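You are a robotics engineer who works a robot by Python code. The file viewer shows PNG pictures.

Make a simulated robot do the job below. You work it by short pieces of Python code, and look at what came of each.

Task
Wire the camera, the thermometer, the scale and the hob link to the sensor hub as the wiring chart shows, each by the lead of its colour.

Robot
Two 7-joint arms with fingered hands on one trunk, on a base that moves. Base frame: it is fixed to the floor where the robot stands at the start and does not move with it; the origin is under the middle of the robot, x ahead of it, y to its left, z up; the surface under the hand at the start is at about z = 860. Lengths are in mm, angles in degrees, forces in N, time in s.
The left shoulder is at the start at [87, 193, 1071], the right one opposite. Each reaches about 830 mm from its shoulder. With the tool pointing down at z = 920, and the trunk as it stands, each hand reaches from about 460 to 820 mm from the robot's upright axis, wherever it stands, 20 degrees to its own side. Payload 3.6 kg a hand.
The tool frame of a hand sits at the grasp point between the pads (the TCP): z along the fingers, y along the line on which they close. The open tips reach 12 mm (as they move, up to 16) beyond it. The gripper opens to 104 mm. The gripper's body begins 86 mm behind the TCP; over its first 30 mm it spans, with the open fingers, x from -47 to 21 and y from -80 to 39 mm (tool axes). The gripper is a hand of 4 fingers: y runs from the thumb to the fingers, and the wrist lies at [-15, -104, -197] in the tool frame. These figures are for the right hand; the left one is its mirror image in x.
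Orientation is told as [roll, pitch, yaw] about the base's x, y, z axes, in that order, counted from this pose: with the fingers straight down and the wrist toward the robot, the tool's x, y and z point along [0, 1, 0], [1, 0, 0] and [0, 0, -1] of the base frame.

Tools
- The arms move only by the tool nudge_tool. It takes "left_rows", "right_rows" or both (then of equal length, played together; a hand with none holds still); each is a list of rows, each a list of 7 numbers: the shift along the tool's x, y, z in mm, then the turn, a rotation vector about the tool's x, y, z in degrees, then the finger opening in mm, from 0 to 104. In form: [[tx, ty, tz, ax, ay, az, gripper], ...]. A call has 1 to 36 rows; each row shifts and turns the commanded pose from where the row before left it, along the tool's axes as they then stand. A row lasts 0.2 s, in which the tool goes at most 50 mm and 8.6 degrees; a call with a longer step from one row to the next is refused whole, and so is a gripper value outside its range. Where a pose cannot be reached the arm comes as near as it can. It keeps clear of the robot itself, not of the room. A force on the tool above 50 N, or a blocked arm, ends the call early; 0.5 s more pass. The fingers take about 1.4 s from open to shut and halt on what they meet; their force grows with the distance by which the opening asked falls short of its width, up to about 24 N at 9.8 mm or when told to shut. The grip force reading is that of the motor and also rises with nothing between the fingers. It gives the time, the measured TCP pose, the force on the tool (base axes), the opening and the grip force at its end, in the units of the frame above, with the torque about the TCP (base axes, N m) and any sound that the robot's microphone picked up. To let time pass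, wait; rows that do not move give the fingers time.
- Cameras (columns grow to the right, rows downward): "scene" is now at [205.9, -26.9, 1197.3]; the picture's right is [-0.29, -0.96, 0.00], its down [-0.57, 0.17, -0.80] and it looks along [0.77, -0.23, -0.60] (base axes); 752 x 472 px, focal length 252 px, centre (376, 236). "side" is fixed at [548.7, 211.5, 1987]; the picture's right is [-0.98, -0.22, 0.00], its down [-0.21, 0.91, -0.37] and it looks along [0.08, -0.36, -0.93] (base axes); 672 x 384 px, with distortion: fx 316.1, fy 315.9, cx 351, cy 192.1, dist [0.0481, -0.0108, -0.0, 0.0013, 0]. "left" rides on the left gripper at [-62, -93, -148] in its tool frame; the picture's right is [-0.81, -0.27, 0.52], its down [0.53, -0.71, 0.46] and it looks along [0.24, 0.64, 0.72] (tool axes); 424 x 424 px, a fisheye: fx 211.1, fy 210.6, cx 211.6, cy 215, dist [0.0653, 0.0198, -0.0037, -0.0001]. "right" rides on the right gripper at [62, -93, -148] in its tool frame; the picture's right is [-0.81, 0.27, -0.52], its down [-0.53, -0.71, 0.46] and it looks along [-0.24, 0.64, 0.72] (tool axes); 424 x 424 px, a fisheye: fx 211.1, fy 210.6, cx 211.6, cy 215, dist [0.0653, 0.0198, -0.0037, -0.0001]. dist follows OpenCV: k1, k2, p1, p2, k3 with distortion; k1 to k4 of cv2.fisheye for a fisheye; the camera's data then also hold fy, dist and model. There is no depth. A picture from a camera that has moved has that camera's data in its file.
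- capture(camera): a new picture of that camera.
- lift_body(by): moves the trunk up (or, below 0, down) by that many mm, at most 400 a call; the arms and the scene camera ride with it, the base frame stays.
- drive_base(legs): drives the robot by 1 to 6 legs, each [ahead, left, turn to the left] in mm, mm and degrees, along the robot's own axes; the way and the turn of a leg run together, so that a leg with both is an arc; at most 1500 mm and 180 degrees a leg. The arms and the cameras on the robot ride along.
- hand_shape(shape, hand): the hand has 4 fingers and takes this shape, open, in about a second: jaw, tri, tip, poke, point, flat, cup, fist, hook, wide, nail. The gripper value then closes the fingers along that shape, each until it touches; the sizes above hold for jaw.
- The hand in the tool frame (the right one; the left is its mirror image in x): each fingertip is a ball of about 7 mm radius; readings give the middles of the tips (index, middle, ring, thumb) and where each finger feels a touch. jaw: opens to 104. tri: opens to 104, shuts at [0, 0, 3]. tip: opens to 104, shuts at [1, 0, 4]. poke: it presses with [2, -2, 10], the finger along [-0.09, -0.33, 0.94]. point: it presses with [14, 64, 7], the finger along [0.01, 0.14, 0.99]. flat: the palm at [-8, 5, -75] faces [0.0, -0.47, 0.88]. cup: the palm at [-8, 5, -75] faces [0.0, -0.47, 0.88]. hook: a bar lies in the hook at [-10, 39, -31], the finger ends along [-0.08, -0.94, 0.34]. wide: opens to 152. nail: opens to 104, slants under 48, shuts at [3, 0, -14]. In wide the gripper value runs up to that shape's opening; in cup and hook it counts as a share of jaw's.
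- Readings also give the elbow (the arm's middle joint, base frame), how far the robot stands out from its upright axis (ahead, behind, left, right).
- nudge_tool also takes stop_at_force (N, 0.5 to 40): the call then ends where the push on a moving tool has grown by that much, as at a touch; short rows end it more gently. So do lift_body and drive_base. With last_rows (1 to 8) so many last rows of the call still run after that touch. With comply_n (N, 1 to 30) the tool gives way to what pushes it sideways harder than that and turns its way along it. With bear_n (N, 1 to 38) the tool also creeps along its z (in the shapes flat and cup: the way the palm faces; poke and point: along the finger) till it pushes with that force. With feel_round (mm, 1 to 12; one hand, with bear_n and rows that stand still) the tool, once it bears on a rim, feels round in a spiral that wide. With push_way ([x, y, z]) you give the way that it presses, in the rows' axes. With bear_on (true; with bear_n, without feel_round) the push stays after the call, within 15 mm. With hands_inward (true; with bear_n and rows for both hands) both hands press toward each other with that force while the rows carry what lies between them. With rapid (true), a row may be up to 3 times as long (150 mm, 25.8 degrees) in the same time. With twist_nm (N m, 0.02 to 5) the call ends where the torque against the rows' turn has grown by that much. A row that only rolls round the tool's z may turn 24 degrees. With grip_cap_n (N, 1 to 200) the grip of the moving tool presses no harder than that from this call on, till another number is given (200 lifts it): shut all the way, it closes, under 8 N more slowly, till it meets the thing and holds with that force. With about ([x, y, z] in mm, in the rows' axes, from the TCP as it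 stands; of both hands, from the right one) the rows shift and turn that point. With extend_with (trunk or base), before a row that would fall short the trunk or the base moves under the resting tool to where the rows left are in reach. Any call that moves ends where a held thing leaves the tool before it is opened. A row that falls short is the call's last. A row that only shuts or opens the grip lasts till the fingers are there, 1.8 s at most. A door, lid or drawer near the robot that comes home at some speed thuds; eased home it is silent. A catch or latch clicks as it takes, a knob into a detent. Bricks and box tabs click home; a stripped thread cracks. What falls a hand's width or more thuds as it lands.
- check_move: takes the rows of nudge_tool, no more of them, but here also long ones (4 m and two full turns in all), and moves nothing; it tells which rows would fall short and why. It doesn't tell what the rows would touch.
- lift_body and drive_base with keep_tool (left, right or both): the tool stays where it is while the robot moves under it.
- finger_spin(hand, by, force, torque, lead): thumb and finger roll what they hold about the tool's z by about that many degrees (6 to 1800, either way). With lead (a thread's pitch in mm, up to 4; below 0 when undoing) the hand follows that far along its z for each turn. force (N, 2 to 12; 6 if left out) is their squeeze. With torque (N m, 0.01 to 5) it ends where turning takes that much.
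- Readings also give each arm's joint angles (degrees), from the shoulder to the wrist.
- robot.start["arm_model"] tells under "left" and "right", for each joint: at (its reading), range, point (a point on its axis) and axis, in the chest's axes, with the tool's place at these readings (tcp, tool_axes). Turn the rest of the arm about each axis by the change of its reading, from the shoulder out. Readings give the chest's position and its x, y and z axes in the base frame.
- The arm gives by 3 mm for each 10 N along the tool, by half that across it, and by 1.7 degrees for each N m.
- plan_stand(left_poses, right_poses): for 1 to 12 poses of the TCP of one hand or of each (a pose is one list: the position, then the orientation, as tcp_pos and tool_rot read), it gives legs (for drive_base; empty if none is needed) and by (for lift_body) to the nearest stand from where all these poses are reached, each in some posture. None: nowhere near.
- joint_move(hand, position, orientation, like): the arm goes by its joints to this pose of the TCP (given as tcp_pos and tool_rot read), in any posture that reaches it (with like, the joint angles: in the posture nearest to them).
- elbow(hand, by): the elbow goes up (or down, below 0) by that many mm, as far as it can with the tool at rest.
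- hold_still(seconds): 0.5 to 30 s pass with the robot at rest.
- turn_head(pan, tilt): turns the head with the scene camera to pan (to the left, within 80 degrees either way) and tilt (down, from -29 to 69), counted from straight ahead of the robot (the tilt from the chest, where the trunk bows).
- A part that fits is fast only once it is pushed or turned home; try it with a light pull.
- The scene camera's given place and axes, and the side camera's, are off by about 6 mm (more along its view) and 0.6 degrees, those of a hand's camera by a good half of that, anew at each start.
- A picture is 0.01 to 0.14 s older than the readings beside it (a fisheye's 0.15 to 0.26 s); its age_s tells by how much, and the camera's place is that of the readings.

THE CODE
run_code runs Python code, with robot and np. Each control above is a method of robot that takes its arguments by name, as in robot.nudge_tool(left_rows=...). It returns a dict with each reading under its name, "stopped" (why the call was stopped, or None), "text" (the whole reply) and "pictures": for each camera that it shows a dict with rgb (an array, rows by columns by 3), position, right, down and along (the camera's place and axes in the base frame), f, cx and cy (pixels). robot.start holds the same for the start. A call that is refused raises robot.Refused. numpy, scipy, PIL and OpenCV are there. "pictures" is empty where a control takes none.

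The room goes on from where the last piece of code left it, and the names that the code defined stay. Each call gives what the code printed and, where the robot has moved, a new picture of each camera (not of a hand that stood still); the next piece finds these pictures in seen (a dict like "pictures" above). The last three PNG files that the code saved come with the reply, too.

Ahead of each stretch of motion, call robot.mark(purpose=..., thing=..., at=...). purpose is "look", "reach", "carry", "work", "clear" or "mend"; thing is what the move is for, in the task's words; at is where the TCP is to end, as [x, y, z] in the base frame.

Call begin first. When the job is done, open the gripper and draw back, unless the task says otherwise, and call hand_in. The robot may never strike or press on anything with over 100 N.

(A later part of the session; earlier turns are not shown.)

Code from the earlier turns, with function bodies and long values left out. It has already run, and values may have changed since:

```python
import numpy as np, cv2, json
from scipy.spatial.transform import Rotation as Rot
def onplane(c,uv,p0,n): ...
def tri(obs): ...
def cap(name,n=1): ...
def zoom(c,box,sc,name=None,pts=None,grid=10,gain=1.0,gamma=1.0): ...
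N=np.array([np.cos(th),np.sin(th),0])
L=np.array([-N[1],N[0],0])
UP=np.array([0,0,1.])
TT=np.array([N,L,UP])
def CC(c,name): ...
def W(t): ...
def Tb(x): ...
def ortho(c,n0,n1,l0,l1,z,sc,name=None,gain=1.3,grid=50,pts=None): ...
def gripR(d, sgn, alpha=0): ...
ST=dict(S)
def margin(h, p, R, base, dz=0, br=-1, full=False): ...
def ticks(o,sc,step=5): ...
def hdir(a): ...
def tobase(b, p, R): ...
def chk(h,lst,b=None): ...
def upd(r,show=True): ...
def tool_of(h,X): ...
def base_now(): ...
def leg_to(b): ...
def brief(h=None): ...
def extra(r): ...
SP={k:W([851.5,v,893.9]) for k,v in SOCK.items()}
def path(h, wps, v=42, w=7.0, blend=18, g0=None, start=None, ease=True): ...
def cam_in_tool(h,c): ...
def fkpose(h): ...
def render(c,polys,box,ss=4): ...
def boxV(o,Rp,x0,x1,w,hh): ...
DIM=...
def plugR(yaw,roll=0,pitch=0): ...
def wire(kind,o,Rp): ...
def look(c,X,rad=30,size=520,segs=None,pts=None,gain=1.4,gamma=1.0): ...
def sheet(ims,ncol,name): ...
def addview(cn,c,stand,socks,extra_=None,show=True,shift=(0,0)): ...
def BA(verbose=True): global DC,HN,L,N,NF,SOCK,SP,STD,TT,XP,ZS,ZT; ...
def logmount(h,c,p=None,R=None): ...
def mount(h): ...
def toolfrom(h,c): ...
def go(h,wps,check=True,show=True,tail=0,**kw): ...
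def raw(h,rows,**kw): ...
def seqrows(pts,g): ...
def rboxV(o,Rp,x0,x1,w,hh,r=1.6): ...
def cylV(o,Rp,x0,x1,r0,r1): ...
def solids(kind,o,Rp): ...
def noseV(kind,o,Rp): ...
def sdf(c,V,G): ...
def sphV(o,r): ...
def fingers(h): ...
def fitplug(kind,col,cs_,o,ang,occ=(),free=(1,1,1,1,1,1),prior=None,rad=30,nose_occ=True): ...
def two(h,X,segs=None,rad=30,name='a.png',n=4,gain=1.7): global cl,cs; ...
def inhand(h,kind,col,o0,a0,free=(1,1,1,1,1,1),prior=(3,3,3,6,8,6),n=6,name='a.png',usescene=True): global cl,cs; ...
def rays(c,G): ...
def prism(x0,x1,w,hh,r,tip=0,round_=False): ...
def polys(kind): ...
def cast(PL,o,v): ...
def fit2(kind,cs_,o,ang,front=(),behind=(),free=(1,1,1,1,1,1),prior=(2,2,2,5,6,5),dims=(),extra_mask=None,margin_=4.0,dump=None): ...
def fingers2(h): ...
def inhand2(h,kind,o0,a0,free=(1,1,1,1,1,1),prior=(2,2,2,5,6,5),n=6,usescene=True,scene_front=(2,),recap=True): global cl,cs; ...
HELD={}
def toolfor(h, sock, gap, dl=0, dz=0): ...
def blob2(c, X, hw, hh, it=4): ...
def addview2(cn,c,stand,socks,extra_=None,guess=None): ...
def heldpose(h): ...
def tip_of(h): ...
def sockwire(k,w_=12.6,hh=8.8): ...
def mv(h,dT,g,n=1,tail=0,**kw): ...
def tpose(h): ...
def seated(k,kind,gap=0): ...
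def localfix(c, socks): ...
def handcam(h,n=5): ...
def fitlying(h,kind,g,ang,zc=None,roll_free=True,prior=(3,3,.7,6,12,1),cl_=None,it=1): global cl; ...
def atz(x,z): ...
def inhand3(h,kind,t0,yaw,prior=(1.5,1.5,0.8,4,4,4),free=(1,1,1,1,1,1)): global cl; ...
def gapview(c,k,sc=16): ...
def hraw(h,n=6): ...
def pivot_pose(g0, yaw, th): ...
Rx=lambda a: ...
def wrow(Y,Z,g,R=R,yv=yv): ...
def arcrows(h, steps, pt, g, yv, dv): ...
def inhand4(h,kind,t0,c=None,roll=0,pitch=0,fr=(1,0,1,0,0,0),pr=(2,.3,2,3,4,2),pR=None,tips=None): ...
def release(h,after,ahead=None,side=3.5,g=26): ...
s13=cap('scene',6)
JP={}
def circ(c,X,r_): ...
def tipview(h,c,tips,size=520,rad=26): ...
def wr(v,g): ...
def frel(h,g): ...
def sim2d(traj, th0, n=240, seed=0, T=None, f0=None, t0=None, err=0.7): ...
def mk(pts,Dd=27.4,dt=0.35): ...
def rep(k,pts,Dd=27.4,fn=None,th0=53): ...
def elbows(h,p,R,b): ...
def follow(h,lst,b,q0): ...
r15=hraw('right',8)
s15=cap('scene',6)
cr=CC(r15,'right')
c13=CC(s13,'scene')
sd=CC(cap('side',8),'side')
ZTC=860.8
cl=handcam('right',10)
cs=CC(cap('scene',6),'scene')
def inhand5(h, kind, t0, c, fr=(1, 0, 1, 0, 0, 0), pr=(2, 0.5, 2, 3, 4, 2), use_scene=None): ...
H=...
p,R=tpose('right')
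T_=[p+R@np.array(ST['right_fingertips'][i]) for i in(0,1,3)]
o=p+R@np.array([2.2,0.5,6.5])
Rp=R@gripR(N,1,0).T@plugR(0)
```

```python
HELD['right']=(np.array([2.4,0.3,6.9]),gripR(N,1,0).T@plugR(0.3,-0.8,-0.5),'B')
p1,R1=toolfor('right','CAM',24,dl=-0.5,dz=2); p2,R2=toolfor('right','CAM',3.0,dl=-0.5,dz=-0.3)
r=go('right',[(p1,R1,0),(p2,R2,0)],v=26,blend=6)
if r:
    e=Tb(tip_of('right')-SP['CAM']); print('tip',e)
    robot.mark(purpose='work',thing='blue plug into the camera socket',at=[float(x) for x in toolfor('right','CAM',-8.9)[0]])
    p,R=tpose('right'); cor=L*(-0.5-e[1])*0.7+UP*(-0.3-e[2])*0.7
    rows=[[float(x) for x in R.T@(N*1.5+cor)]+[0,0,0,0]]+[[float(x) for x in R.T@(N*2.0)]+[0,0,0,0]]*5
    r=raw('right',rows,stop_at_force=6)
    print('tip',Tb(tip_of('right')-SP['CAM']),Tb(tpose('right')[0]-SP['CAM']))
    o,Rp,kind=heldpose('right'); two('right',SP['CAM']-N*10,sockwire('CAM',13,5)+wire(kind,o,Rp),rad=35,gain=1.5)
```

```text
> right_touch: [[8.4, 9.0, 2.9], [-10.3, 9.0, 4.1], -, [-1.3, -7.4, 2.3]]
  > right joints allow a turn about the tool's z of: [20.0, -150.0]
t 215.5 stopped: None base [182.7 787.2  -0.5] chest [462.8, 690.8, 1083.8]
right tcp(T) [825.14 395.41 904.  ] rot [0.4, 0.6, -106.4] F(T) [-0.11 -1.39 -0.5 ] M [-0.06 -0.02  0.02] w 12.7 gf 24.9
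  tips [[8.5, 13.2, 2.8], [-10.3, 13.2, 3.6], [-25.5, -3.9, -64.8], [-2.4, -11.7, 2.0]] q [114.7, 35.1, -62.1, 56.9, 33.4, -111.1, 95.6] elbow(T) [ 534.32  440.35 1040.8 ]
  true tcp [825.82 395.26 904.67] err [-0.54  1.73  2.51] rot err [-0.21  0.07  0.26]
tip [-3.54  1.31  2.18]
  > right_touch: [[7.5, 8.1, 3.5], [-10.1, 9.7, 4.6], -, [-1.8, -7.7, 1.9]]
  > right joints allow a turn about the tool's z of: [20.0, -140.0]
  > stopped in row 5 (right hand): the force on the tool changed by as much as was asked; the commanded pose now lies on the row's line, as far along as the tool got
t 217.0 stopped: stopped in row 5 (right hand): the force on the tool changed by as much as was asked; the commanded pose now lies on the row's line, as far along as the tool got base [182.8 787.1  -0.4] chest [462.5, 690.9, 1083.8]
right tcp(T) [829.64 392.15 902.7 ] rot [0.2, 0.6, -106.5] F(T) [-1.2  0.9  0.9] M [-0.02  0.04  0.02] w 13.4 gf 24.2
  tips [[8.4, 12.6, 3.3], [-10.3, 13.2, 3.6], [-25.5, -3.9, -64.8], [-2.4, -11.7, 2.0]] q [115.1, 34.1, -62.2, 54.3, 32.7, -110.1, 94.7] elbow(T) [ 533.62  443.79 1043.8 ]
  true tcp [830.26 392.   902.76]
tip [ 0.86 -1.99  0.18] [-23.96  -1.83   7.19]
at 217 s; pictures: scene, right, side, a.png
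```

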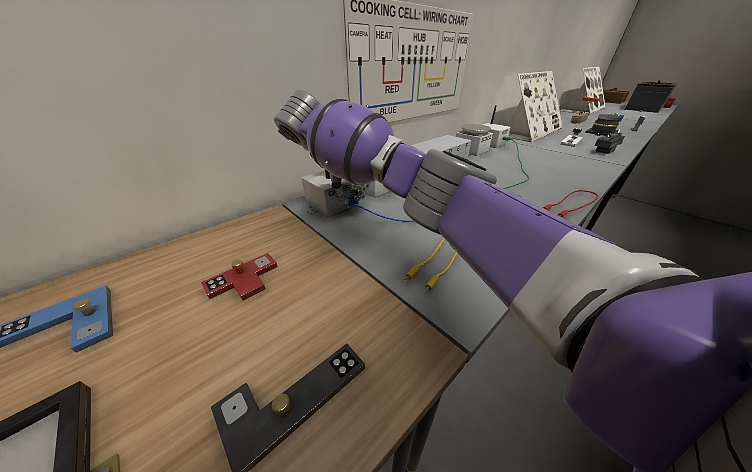

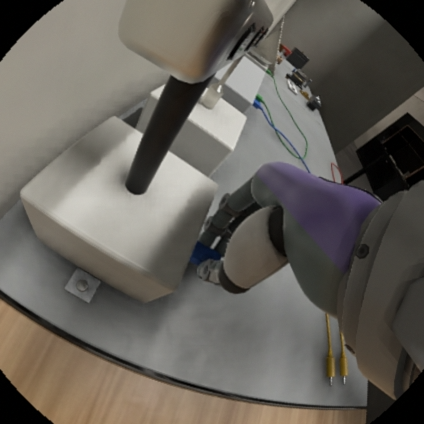

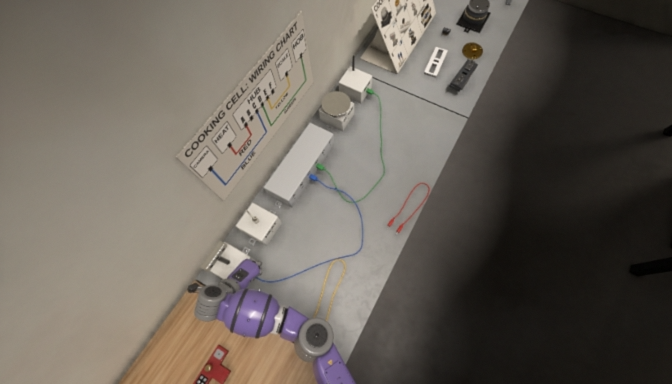

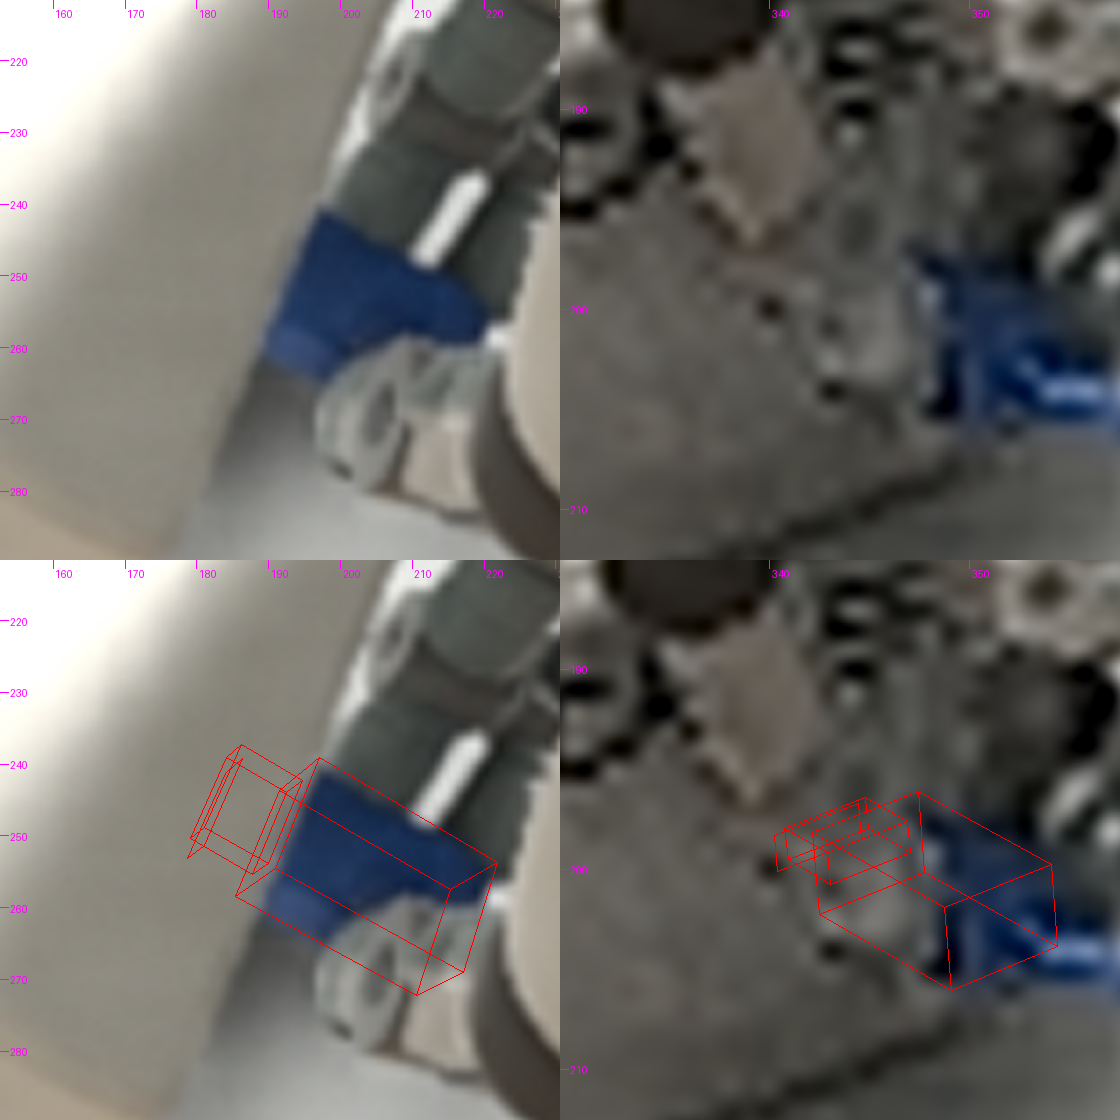

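```python
p,R=tpose('right')
r=raw('right',[[float(x) for x in R.T@(L*1.6-N*0.5-UP*0.3)]+[0,0,0,0]])
print('tip',Tb(tip_of('right')-SP['CAM']))
p,R=tpose('right'); pb=p.copy()
r=raw('right',[[0]*7]*5,bear_n=9,push_way=[float(x) for x in R.T@N])
print('tip',Tb(tip_of('right')-SP['CAM']),Tb(tpose('right')[0]-SP['CAM']))
o,Rp,kind=heldpose('right'); two('right',SP['CAM']-N*10,sockwire('CAM',13,5)+wire(kind,o,Rp),rad=35,gain=1.5)
```

```text
> right_touch: [[8.5, 8.9, 2.9], [-10.3, 9.4, 4.0], -, [-2.1, -8.0, 2.4]]
  > right joints allow a turn about the tool's z of: [20.0, -140.0]
t 217.6 stopped: None base [182.8 787.1  -0.5] chest [462.7, 690.7, 1083.8]
right tcp(T) [830.37 393.93 900.8 ] rot [0.3, 0.6, -106.5] F(T) [-0.82 -0.76  0.2 ] M [-0.01 -0.   -0.02] w 13.5 gf 24.5
  tips [[8.2, 13.1, 3.2], [-10.3, 13.2, 3.6], [-25.5, -3.9, -64.8], [-2.4, -11.7, 2.0]] q [114.9, 34.0, -62.1, 54.6, 32.7, -110.3, 95.0] elbow(T) [ 536.46  443.37 1043.3 ]
  true tcp [830.28 393.88 901.55]
tip [ 0.88 -0.11 -1.02]
  > left_mean force: [0.08, -0.08, -0.14]
  > right_mean force: [-4.04, 0.15, 0.35]
  > right_touch: [[8.2, 8.3, 2.9], [-10.0, 8.7, 3.8], -, [-2.9, -7.9, 2.8]]
  > right joints allow a turn about the tool's z of: [20.0, -140.0]
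t 218.8 stopped: None base [182.7 787.2  -0.5] chest [462.5, 690.6, 1083.4]
right tcp(T) [834.65 394.98 901.8 ] rot [0.1, 0.6, -106.7] F(T) [-7.26 -0.47  1.6 ] M [ 0.02 -0.    0.01] w 13.5 gf 24.1
  tips [[7.7, 12.4, 3.0], [-10.3, 13.2, 3.6], [-25.5, -3.9, -64.8], [-2.8, -11.7, 2.6]] q [115.6, 32.9, -62.3, 52.1, 32.3, -109.5, 94.2] elbow(T) [ 539.44  451.65 1044.2 ]
  true tcp [834.54 394.12 902.36]
tip [ 5.13  0.06 -0.28] [-19.68   0.29   6.78]
at 219 s; pictures: scene, right, side, a.png
```

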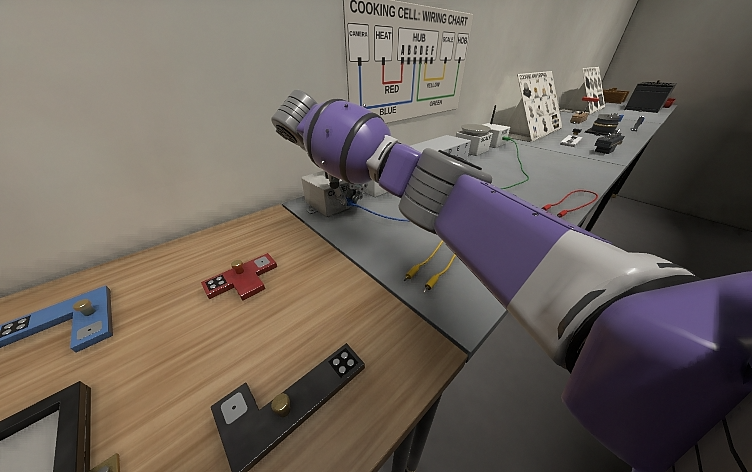

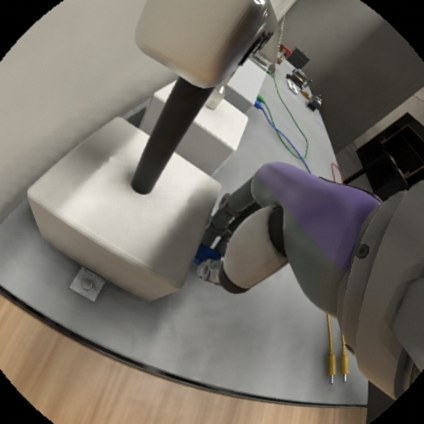

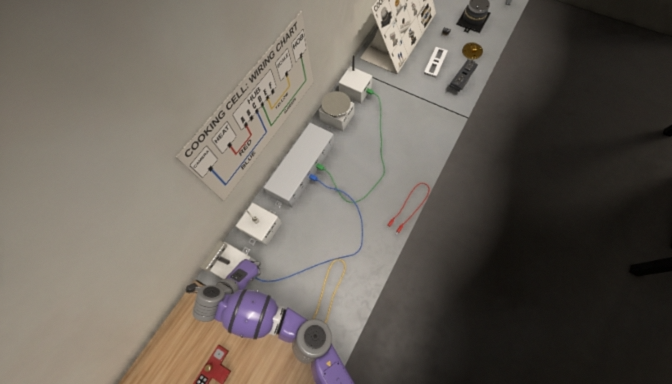

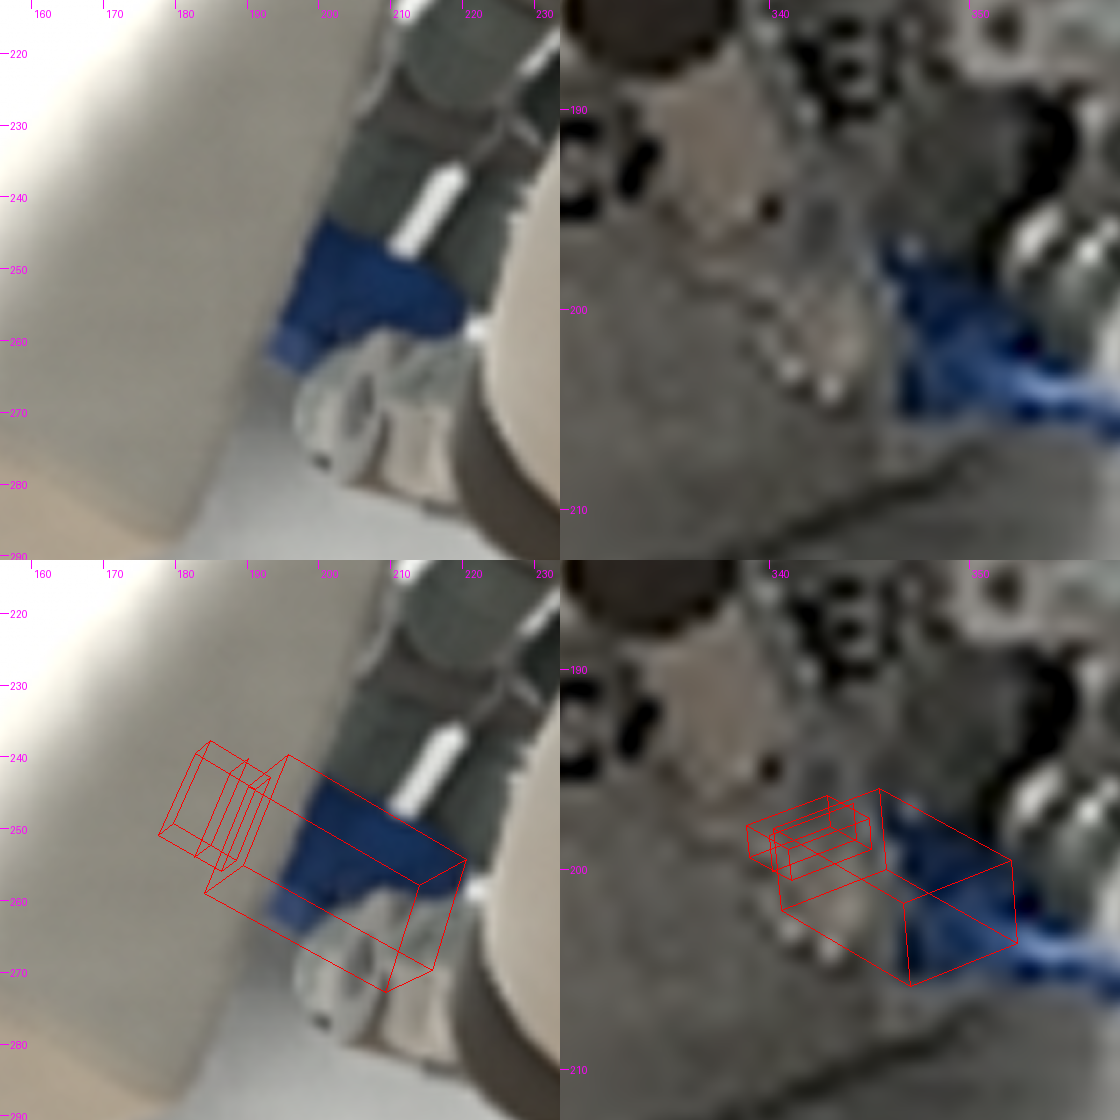

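```python
p,R=tpose('right'); v=R.T@(L*0.7-UP*0.1)
r=raw('right',[list(v)+[0,0,0,0]]*5+[[0]*7]*4,bear_n=18,push_way=[float(x) for x in R.T@N])
print('tip',Tb(tip_of('right')-SP['CAM']),Tb(tpose('right')[0]-SP['CAM']))
```

```text
> left_mean force: [-0.29, 0.06, -0.02]
  > right_mean force: [-13.69, -0.11, 2.04]
  > right_touch: [[8.9, 9.4, 3.3], [-10.1, 8.5, 4.3], -, [-1.3, -7.4, 1.8]]
  > right joints allow a turn about the tool's z of: [10.0, -140.0]
  > heard: snap
t 220.8 stopped: None base [182.7 787.2  -0.5] chest [460.6, 690.0, 1083.7]
right tcp(T) [838.47 396.52 902.1 ] rot [0.0, 0.6, -107.3] F(T) [-14.95  -4.09   1.9 ] M [ 0.04 -0.13 -0.18] w 12.2 gf 24.1
  tips [[8.2, 13.2, 3.3], [-10.3, 13.2, 3.6], [-25.5, -3.9, -64.8], [-0.6, -12.1, 1.8]] q [116.2, 31.1, -62.5, 48.7, 31.7, -108.5, 93.9] elbow(T) [ 545.32  462.14 1047.9 ]
  true tcp [838.13 396.31 901.71]
tip [ 8.71  1.97 -0.94] [-16.09   2.49   6.14]
at 221 s; pictures: scene, right, side
```

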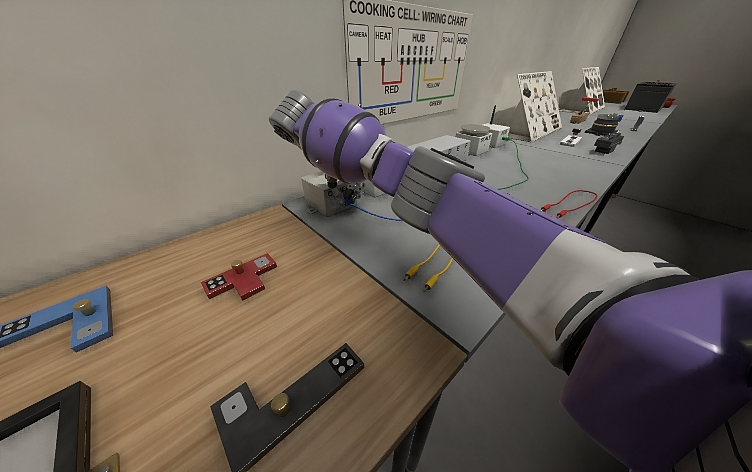

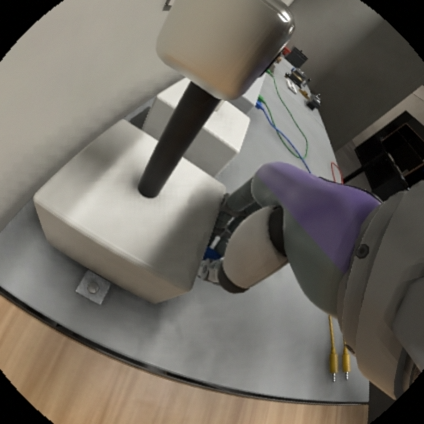

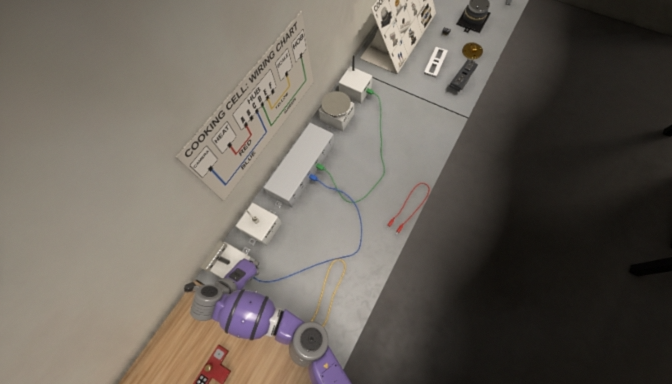

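```python
sd=CC(cap('side',8),'side'); cs=CC(cap('scene',6),'scene'); cr=handcam('right',6)
ortho(sd,420,900,-350,520,ZTC+3,1.6,'a.png',gain=1.4)
for k in['Y1','Y2']:
    o,a=JP[k]; o=atz(o,ZTC+6)
    for i in range(2): o,a,cst,_=fit2('J',[cs,cr],o,a,free=(1,1,1,1,0,0),prior=(4,4,1,6,15,3))
    JP[k]=(o,a); print(k,Tb(o),a,cst)
sheet([look(c,JP['Y1'][0]*0.5+JP['Y2'][0]*0.5,size=500,rad=55,gain=1.4,segs=wire('J',JP['Y1'][0],plugR(*JP['Y1'][1]))+wire('J',JP['Y2'][0],plugR(*JP['Y2'][1]))) for c in[cs,cr]],2,'b.png')
o,a=JP['Y1']; dY=hdir(a[0]); b=base_now()
for al in[0,3,6]:
    Rg=gripR(dY,1,al); print(al,margin('right',o-dY*4+UP*6,Rg,b),chk('right',[(W([780,400,950]),gripR(hdir(10),1,10)),(W([620,420,930]),gripR(hdir(80),1,5)),(o-dY*4+UP*25,Rg),(o-dY*4+UP*6,Rg)]))
follow('right',[(W([780,400,950]),gripR(hdir(10),1,10)),(W([700,410,940]),gripR(hdir(45),1,8)),(W([620,420,930]),gripR(hdir(80),1,5)),(o-dY*4+UP*25,Rg),(o-dY*4+UP*6,Rg)],b,ST['right_joint angles'])
```

```text
Y1 [578.79 440.06 866.78] [99.47  0.    0.  ] 283.638208538404
Y2 [538.66 434.7  867.28] [100.12   0.     0.  ] 400.2807447171332
0 9 every row is in reach
3 10 every row is in reach
6 12 every row is in reach
[780. 400. 950.] nearest q [ 112.   52.  -59.   91.   41. -114.  102.] elbow [ 477.  363. 1040.] mg 1 | lowest [540. 558. 919.] highest [ 457.  427. 1257.]
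[700. 410. 940.] nearest q [102.  75. -52. 117.  56. -95.  81.] elbow [ 368.  298. 1047.] mg 20 | lowest [528. 606. 897.] highest [ 368.  413. 1306.]
[620. 420. 930.] nearest q [110.  98. -65. 129.  76. -67.  47.] elbow [ 254.  281. 1086.] mg 15 | lowest [360. 360. 884.] highest [ 299.  409. 1322.]
[579. 436. 892.] nearest q [112. 106. -76. 132.  87. -52.  20.] elbow [ 210.  287. 1090.] mg 12 | lowest [326. 387. 843.] highest [ 310.  406. 1318.]
[579. 436. 873.] nearest q [116. 106. -84. 132.  84. -50.  21.] elbow [ 210.  286. 1081.] mg 12 | lowest [326. 408. 825.] highest [ 322.  397. 1308.]
at 221 s; pictures: scene, side, a.png, b.png
```

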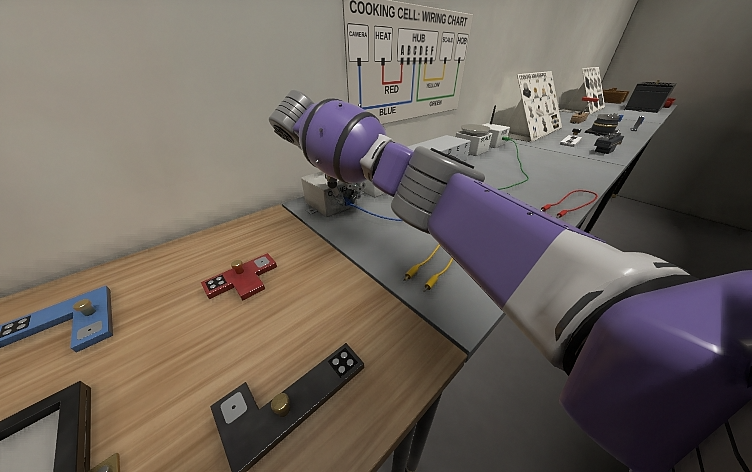

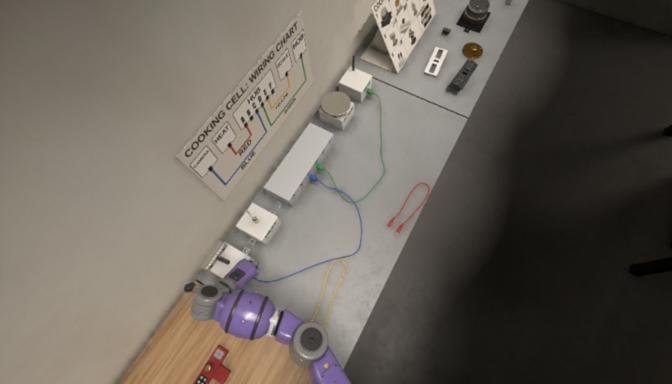

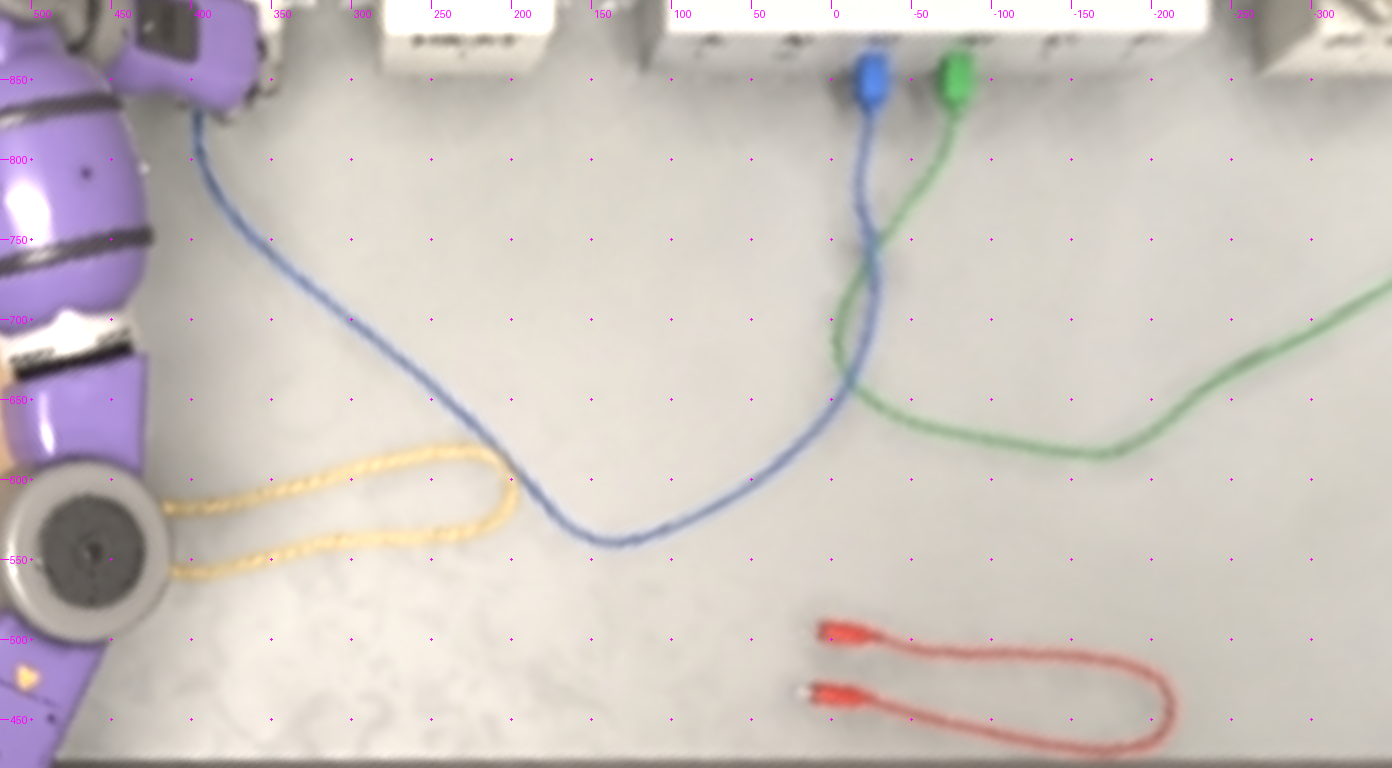

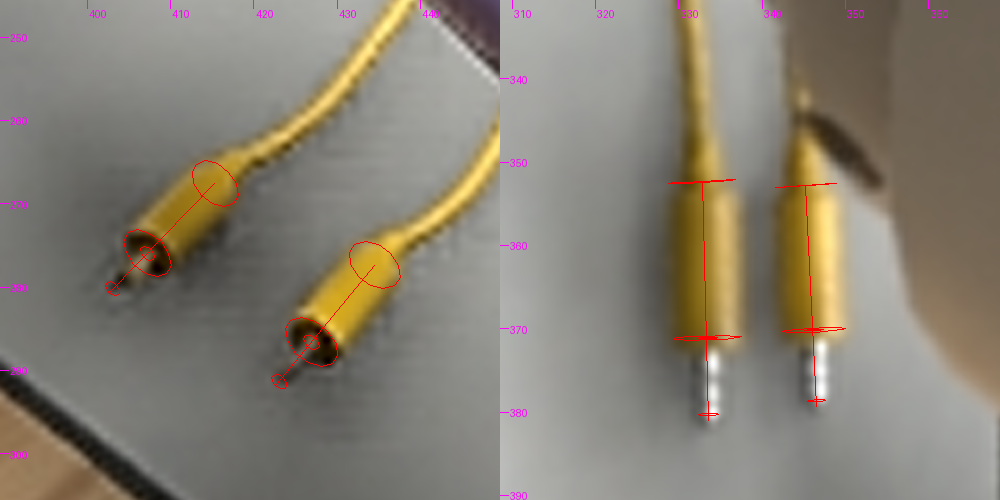

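```python
o,a=JP['Y1']; dY=hdir(a[0]); Rg=gripR(dY,1,0); pg=atz(o-dY*2.7,872.3)
robot.mark(purpose='clear',thing='blue plug in the camera socket',at=[float(x) for x in tpose('right')[0]+UP*30-N*10])
robot.mark(purpose='reach',thing='yellow lead, plug for the hub',at=[float(x) for x in pg])
r=release('right',[(W([760,402,945]),gripR(hdir(20),1,10),24),(pg+UP*50+N*25,gripR(hdir(88),1,3),20),(pg+UP*18,Rg,20)],side=2.0)
if r:
    cl=handcam('right',8); cs=CC(cap('scene',6),'scene'); F=fingers2('right'); p,R=tpose('right')
    for cc in [[cl],[cl,cs]]:
        o2,a2_,cst,_=fit2('J',cc,atz(o,866.9),a,front=[F]*len(cc),behind=[[]]*len(cc),free=(1,1,int(len(cc)>1),1,0,0),prior=(3,3,1,2,5,5)); print(Tb(o2),a2_,cst,'in tool',R.T@(o2-p))
    two('right',o2,wire('J',o2,plugR(*a2_)),rad=36)
```

```text
> right joints allow a turn about the tool's z of: [70.0, -200.0]
t 225.8 stopped: None base [182.7 787.2  -0.5] chest [462.9, 689.8, 1081.0]
right tcp(T) [576.31 434.77 888.4 ] rot [0.1, -0.6, -6.3] F(T) [0.14 0.25 0.5 ] M [0.02 0.02 0.02] w 21.1 gf 0.1
  tips [[9.3, 17.0, 4.3], [-8.9, 18.6, 3.9], [-25.2, -7.5, -54.6], [-0.3, -18.2, 3.4]] q [88.8, 109.5, -58.4, 134.0, 82.0, -44.9, 23.9] elbow(T) [ 207.09  298.4  1131.7 ]
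  true tcp [576.03 434.56 888.14]
err [-3.21 -2.83 -2.16] [ 0.23 -0.64  0.65]
[576.87 439.56 866.9 ] [100.   0.   0.] 379.2813188707858 in tool [ 4.73  1.45 21.26]
[578.1  439.72 866.24] [100.47   0.     0.  ] 686.3389623521099 in tool [ 4.67  2.69 21.94]
at 226 s; pictures: scene, right, side, a.png
```

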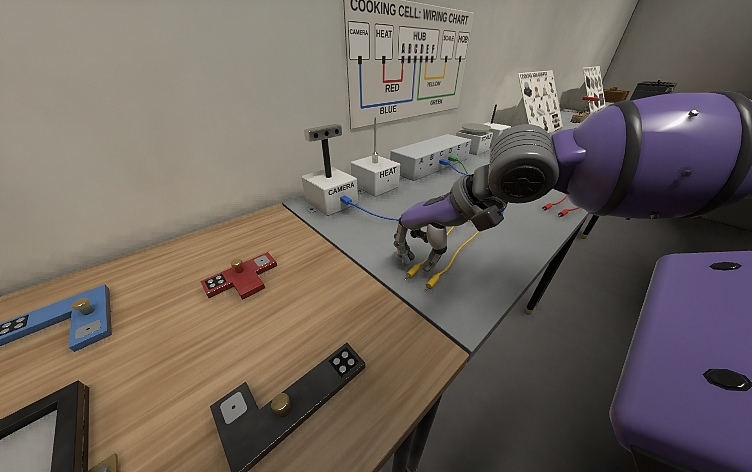

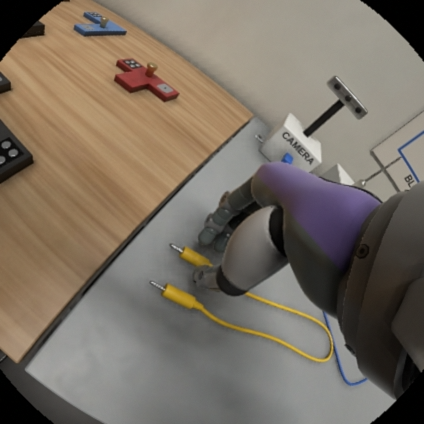

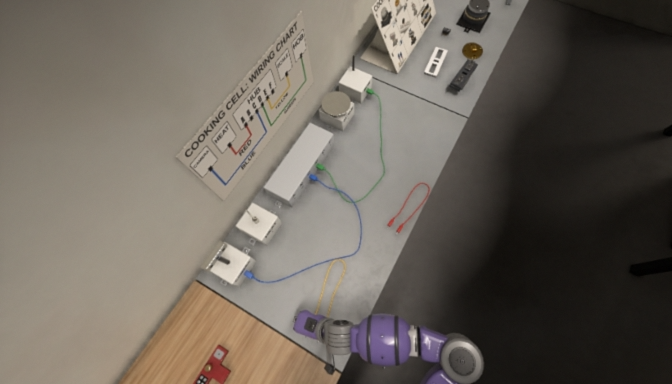

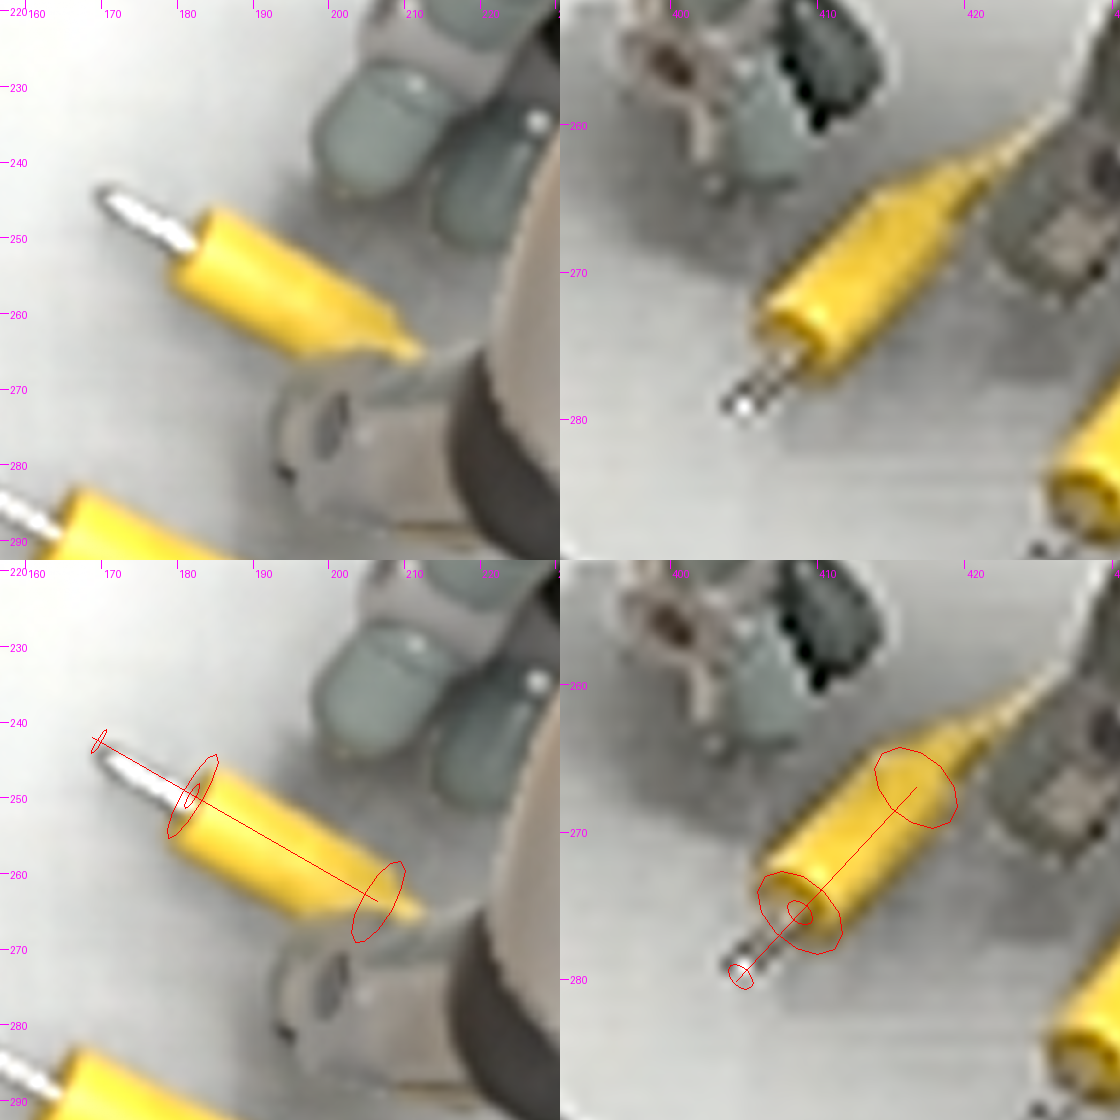

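```python
def pickJ(h,tin,want=2.7,dz=14.0,g=20):
    ex=tin[0]-want; ey=tin[1]
    rows=[[ex*.55,ey*.55,dz*.25,0,0,0,g],[ex*.45,ey*.45,dz*.4,0,0,0,g],[0,0,dz*.25,0,0,0,g],[0,0,dz*.1,0,0,0,g]]
    upd(robot.nudge_tool(**{h+'_rows':[[float(x) for x in a] for a in rows]}),False); print('low',Tb(tpose(h)[0]),Tb(ST[h+'_wrist_force']))
    return raw(h,[[0,0,0,0,0,0,g]]*3+[[0]*7]*2,bear_n=3.5)
r=pickJ('right',(4.7,1.5,21.3))
cl=handcam('right',8); cs=CC(cap('scene',6),'scene')
H=inhand5('right','J',(2.7,0,6.5),cl,fr=(1,1,1,1,0,0),pr=(2,.5,2,2,4,2))
p,R=tpose('right'); two('right',p+R@H[0],wire('J',p+R@H[0],R@H[1]),rad=36)
```

```text
low [578.13 436.11 873.62] [-0.33 -0.3   0.7 ]
  > left_mean force: [-0.37, 0.14, -0.01]
  > right_mean force: [-0.87, 0.05, 3.74]
  > right_touch: [[12.3, 1.9, 5.1], [-14.9, 2.5, 6.6], -, [0.4, -8.3, 4.6]]
  > right joints allow a turn about the tool's z of: [80.0, -200.0]
t 229.2 stopped: None base [182.7 787.2  -0.5] chest [462.9, 690.1, 1081.0]
right tcp(T) [577.47 437.2  872.7 ] rot [0.0, -0.8, -6.3] F(T) [-0.56  1.19  4.3 ] M [0.04 0.04 0.  ] w 4.3 gf 18.9
  tips [[12.0, 4.8, 4.2], [-13.7, 6.5, 1.8], [-25.0, -6.6, -61.9], [-0.1, -11.9, 2.3]] q [87.3, 108.6, -60.4, 134.3, 77.9, -42.9, 26.3] elbow(T) [ 211.51  295.42 1125.9 ]
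  true tcp [577.45 436.84 873.03]
in tool [ 3.12 -3.19  7.25] yaw,roll,pitch [9.9 0.  0. ] cost 380 tip [31.19 -8.1   7.25]
at 229 s; pictures: scene, right, side, b.png, a.png
```

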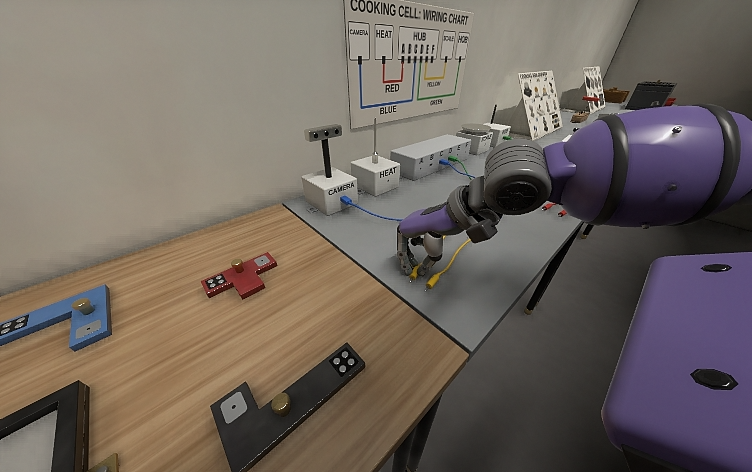

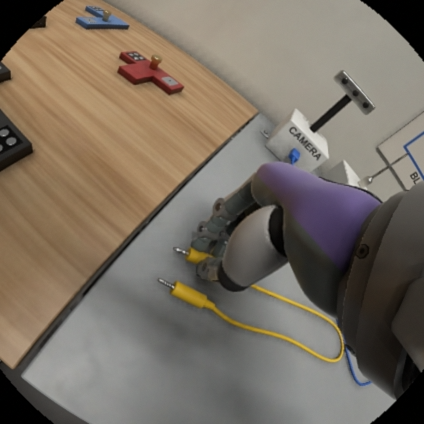

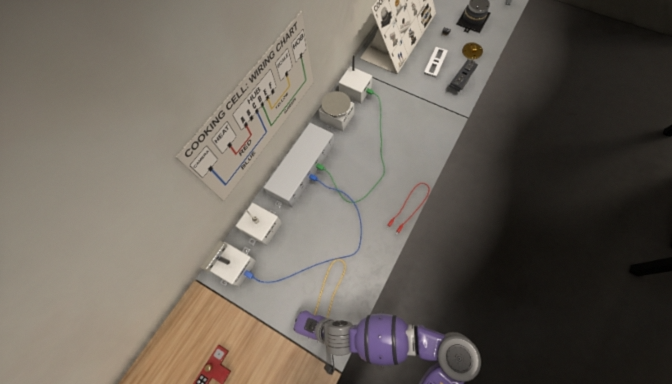

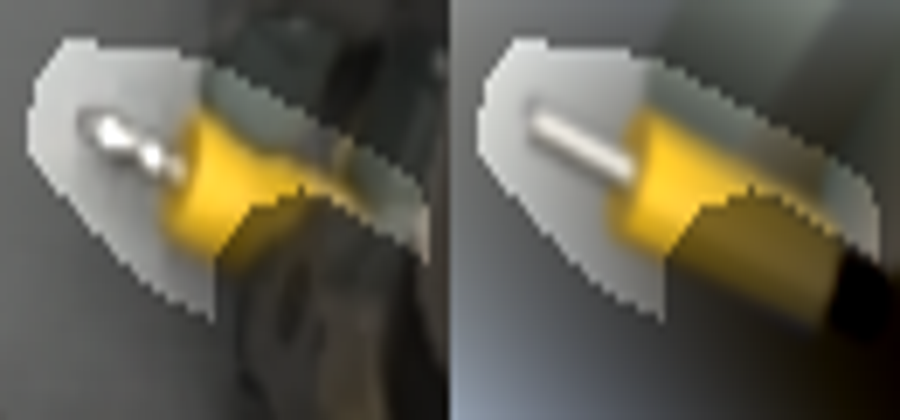

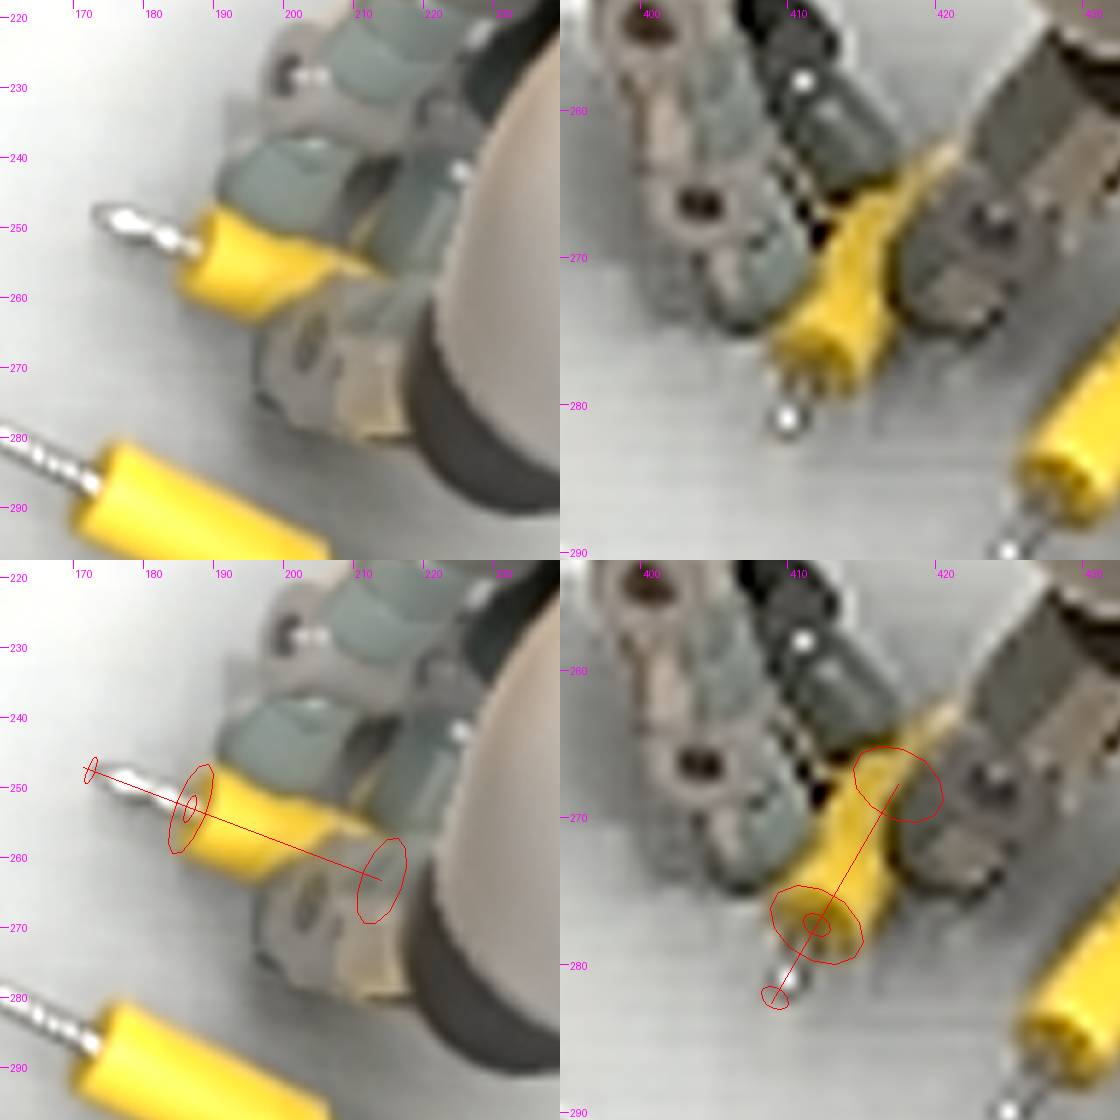

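```python
robot.mark(purpose='carry',thing='yellow lead to hub socket E',at=[float(x) for x in SP['E']-N*18+UP*7])
r=raw('right',[[0,0,-4,0,0,0,0],[0,0,-9,0,0,0,0],[0,0,-12,0,0,0,0],[0,0,-7,0,0,0,0]])
cl=handcam('right',8); cs=CC(cap('scene',6),'scene')
def inhand6(h,kind,H0=None,t0=(3,-3,7),a0=(10,0,0),cams=None,fr=(1,1,1,1,0,1),pr=(2,2,2,5,4,5),show=True):
    p,R=tpose(h); sg=1 if h=='right' else -1; Rv=gripR(N,sg,0); A=Rv@R.T; p0=W([700,0,900])
    def mv_(c):
        c=dict(c); c['position']=p0+A@(c['position']-p)
        for k in('right','down','along'): c[k]=A@np.array(c[k])
        return c
    F=[(A@(V-p).T).T+p0 for V in fingers2(h)]
    if H0 is not None:
        t0=H0[0]; e=Rot.from_matrix(TT@Rv@H0[1]).as_euler('ZYX',degrees=True); a0=[e[0],e[2],-e[1]]
    o=p0+Rv@np.array(t0,float); a=list(a0); cc=[mv_(c) for c in cams]
    for i in range(3):
        o,a,cst,_=fit2(kind,cc,o,a,front=[F]*len(cc),behind=[[]]*len(cc),free=fr,prior=pr,dump='b.png')
    t=Rv.T@(o-p0); Rr=Rv.T@plugR(*a); D_=DIM[kind]
    print('in tool',t.round(2),'yaw,roll,pitch',np.round(a,1),'cost',round(cst),'tip',(t+Rr[:,0]*(D_['bl']/2+D_['nl'])).round(2))
    if show: sheet([look(c,p+R@t+R@Rr[:,0]*6,size=500,rad=32,gain=1.5,gamma=0.8,segs=sg_) for sg_ in [None,wire(kind,p+R@t,R@Rr)] for c in cams],max(2,len(cams)),'a.png')
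    return t,Rr,kind
H=inhand6('right','J',cams=[cl,cs])
```

```text
> right joints allow a turn about the tool's z of: [70.0, -200.0]
  > stopped in row 4 (right hand): the held thing left the tool; the commanded pose is now the measured one
t 230.5 stopped: stopped in row 4 (right hand): the held thing left the tool; the commanded pose is now the measured one base [182.7 787.1  -0.5] chest [463.1, 689.6, 1081.0]
right tcp(T) [577.49 436.06 890.1 ] rot [0.2, -0.6, -6.4] F(T) [-0.77 -0.23 -0.2 ] M [-0.02 -0.02  0.  ] w 0.3 gf 13.6
  tips [[7.6, 2.7, 2.4], [-9.0, 3.0, 3.0], [-25.5, -5.8, -61.6], [0.1, -4.0, 1.3]] q [87.9, 109.3, -57.3, 134.0, 82.0, -45.2, 24.5] elbow(T) [ 210.52  296.28 1128.6 ]
  true tcp [577.5  436.35 889.88]
in tool [ 8.16 -7.02 12.16] yaw,roll,pitch [ 1.4  0.  -1.4] cost 554 tip [36.64 -7.72 12.86]
at 230 s; pictures: scene, right, side, b.png, a.png
```

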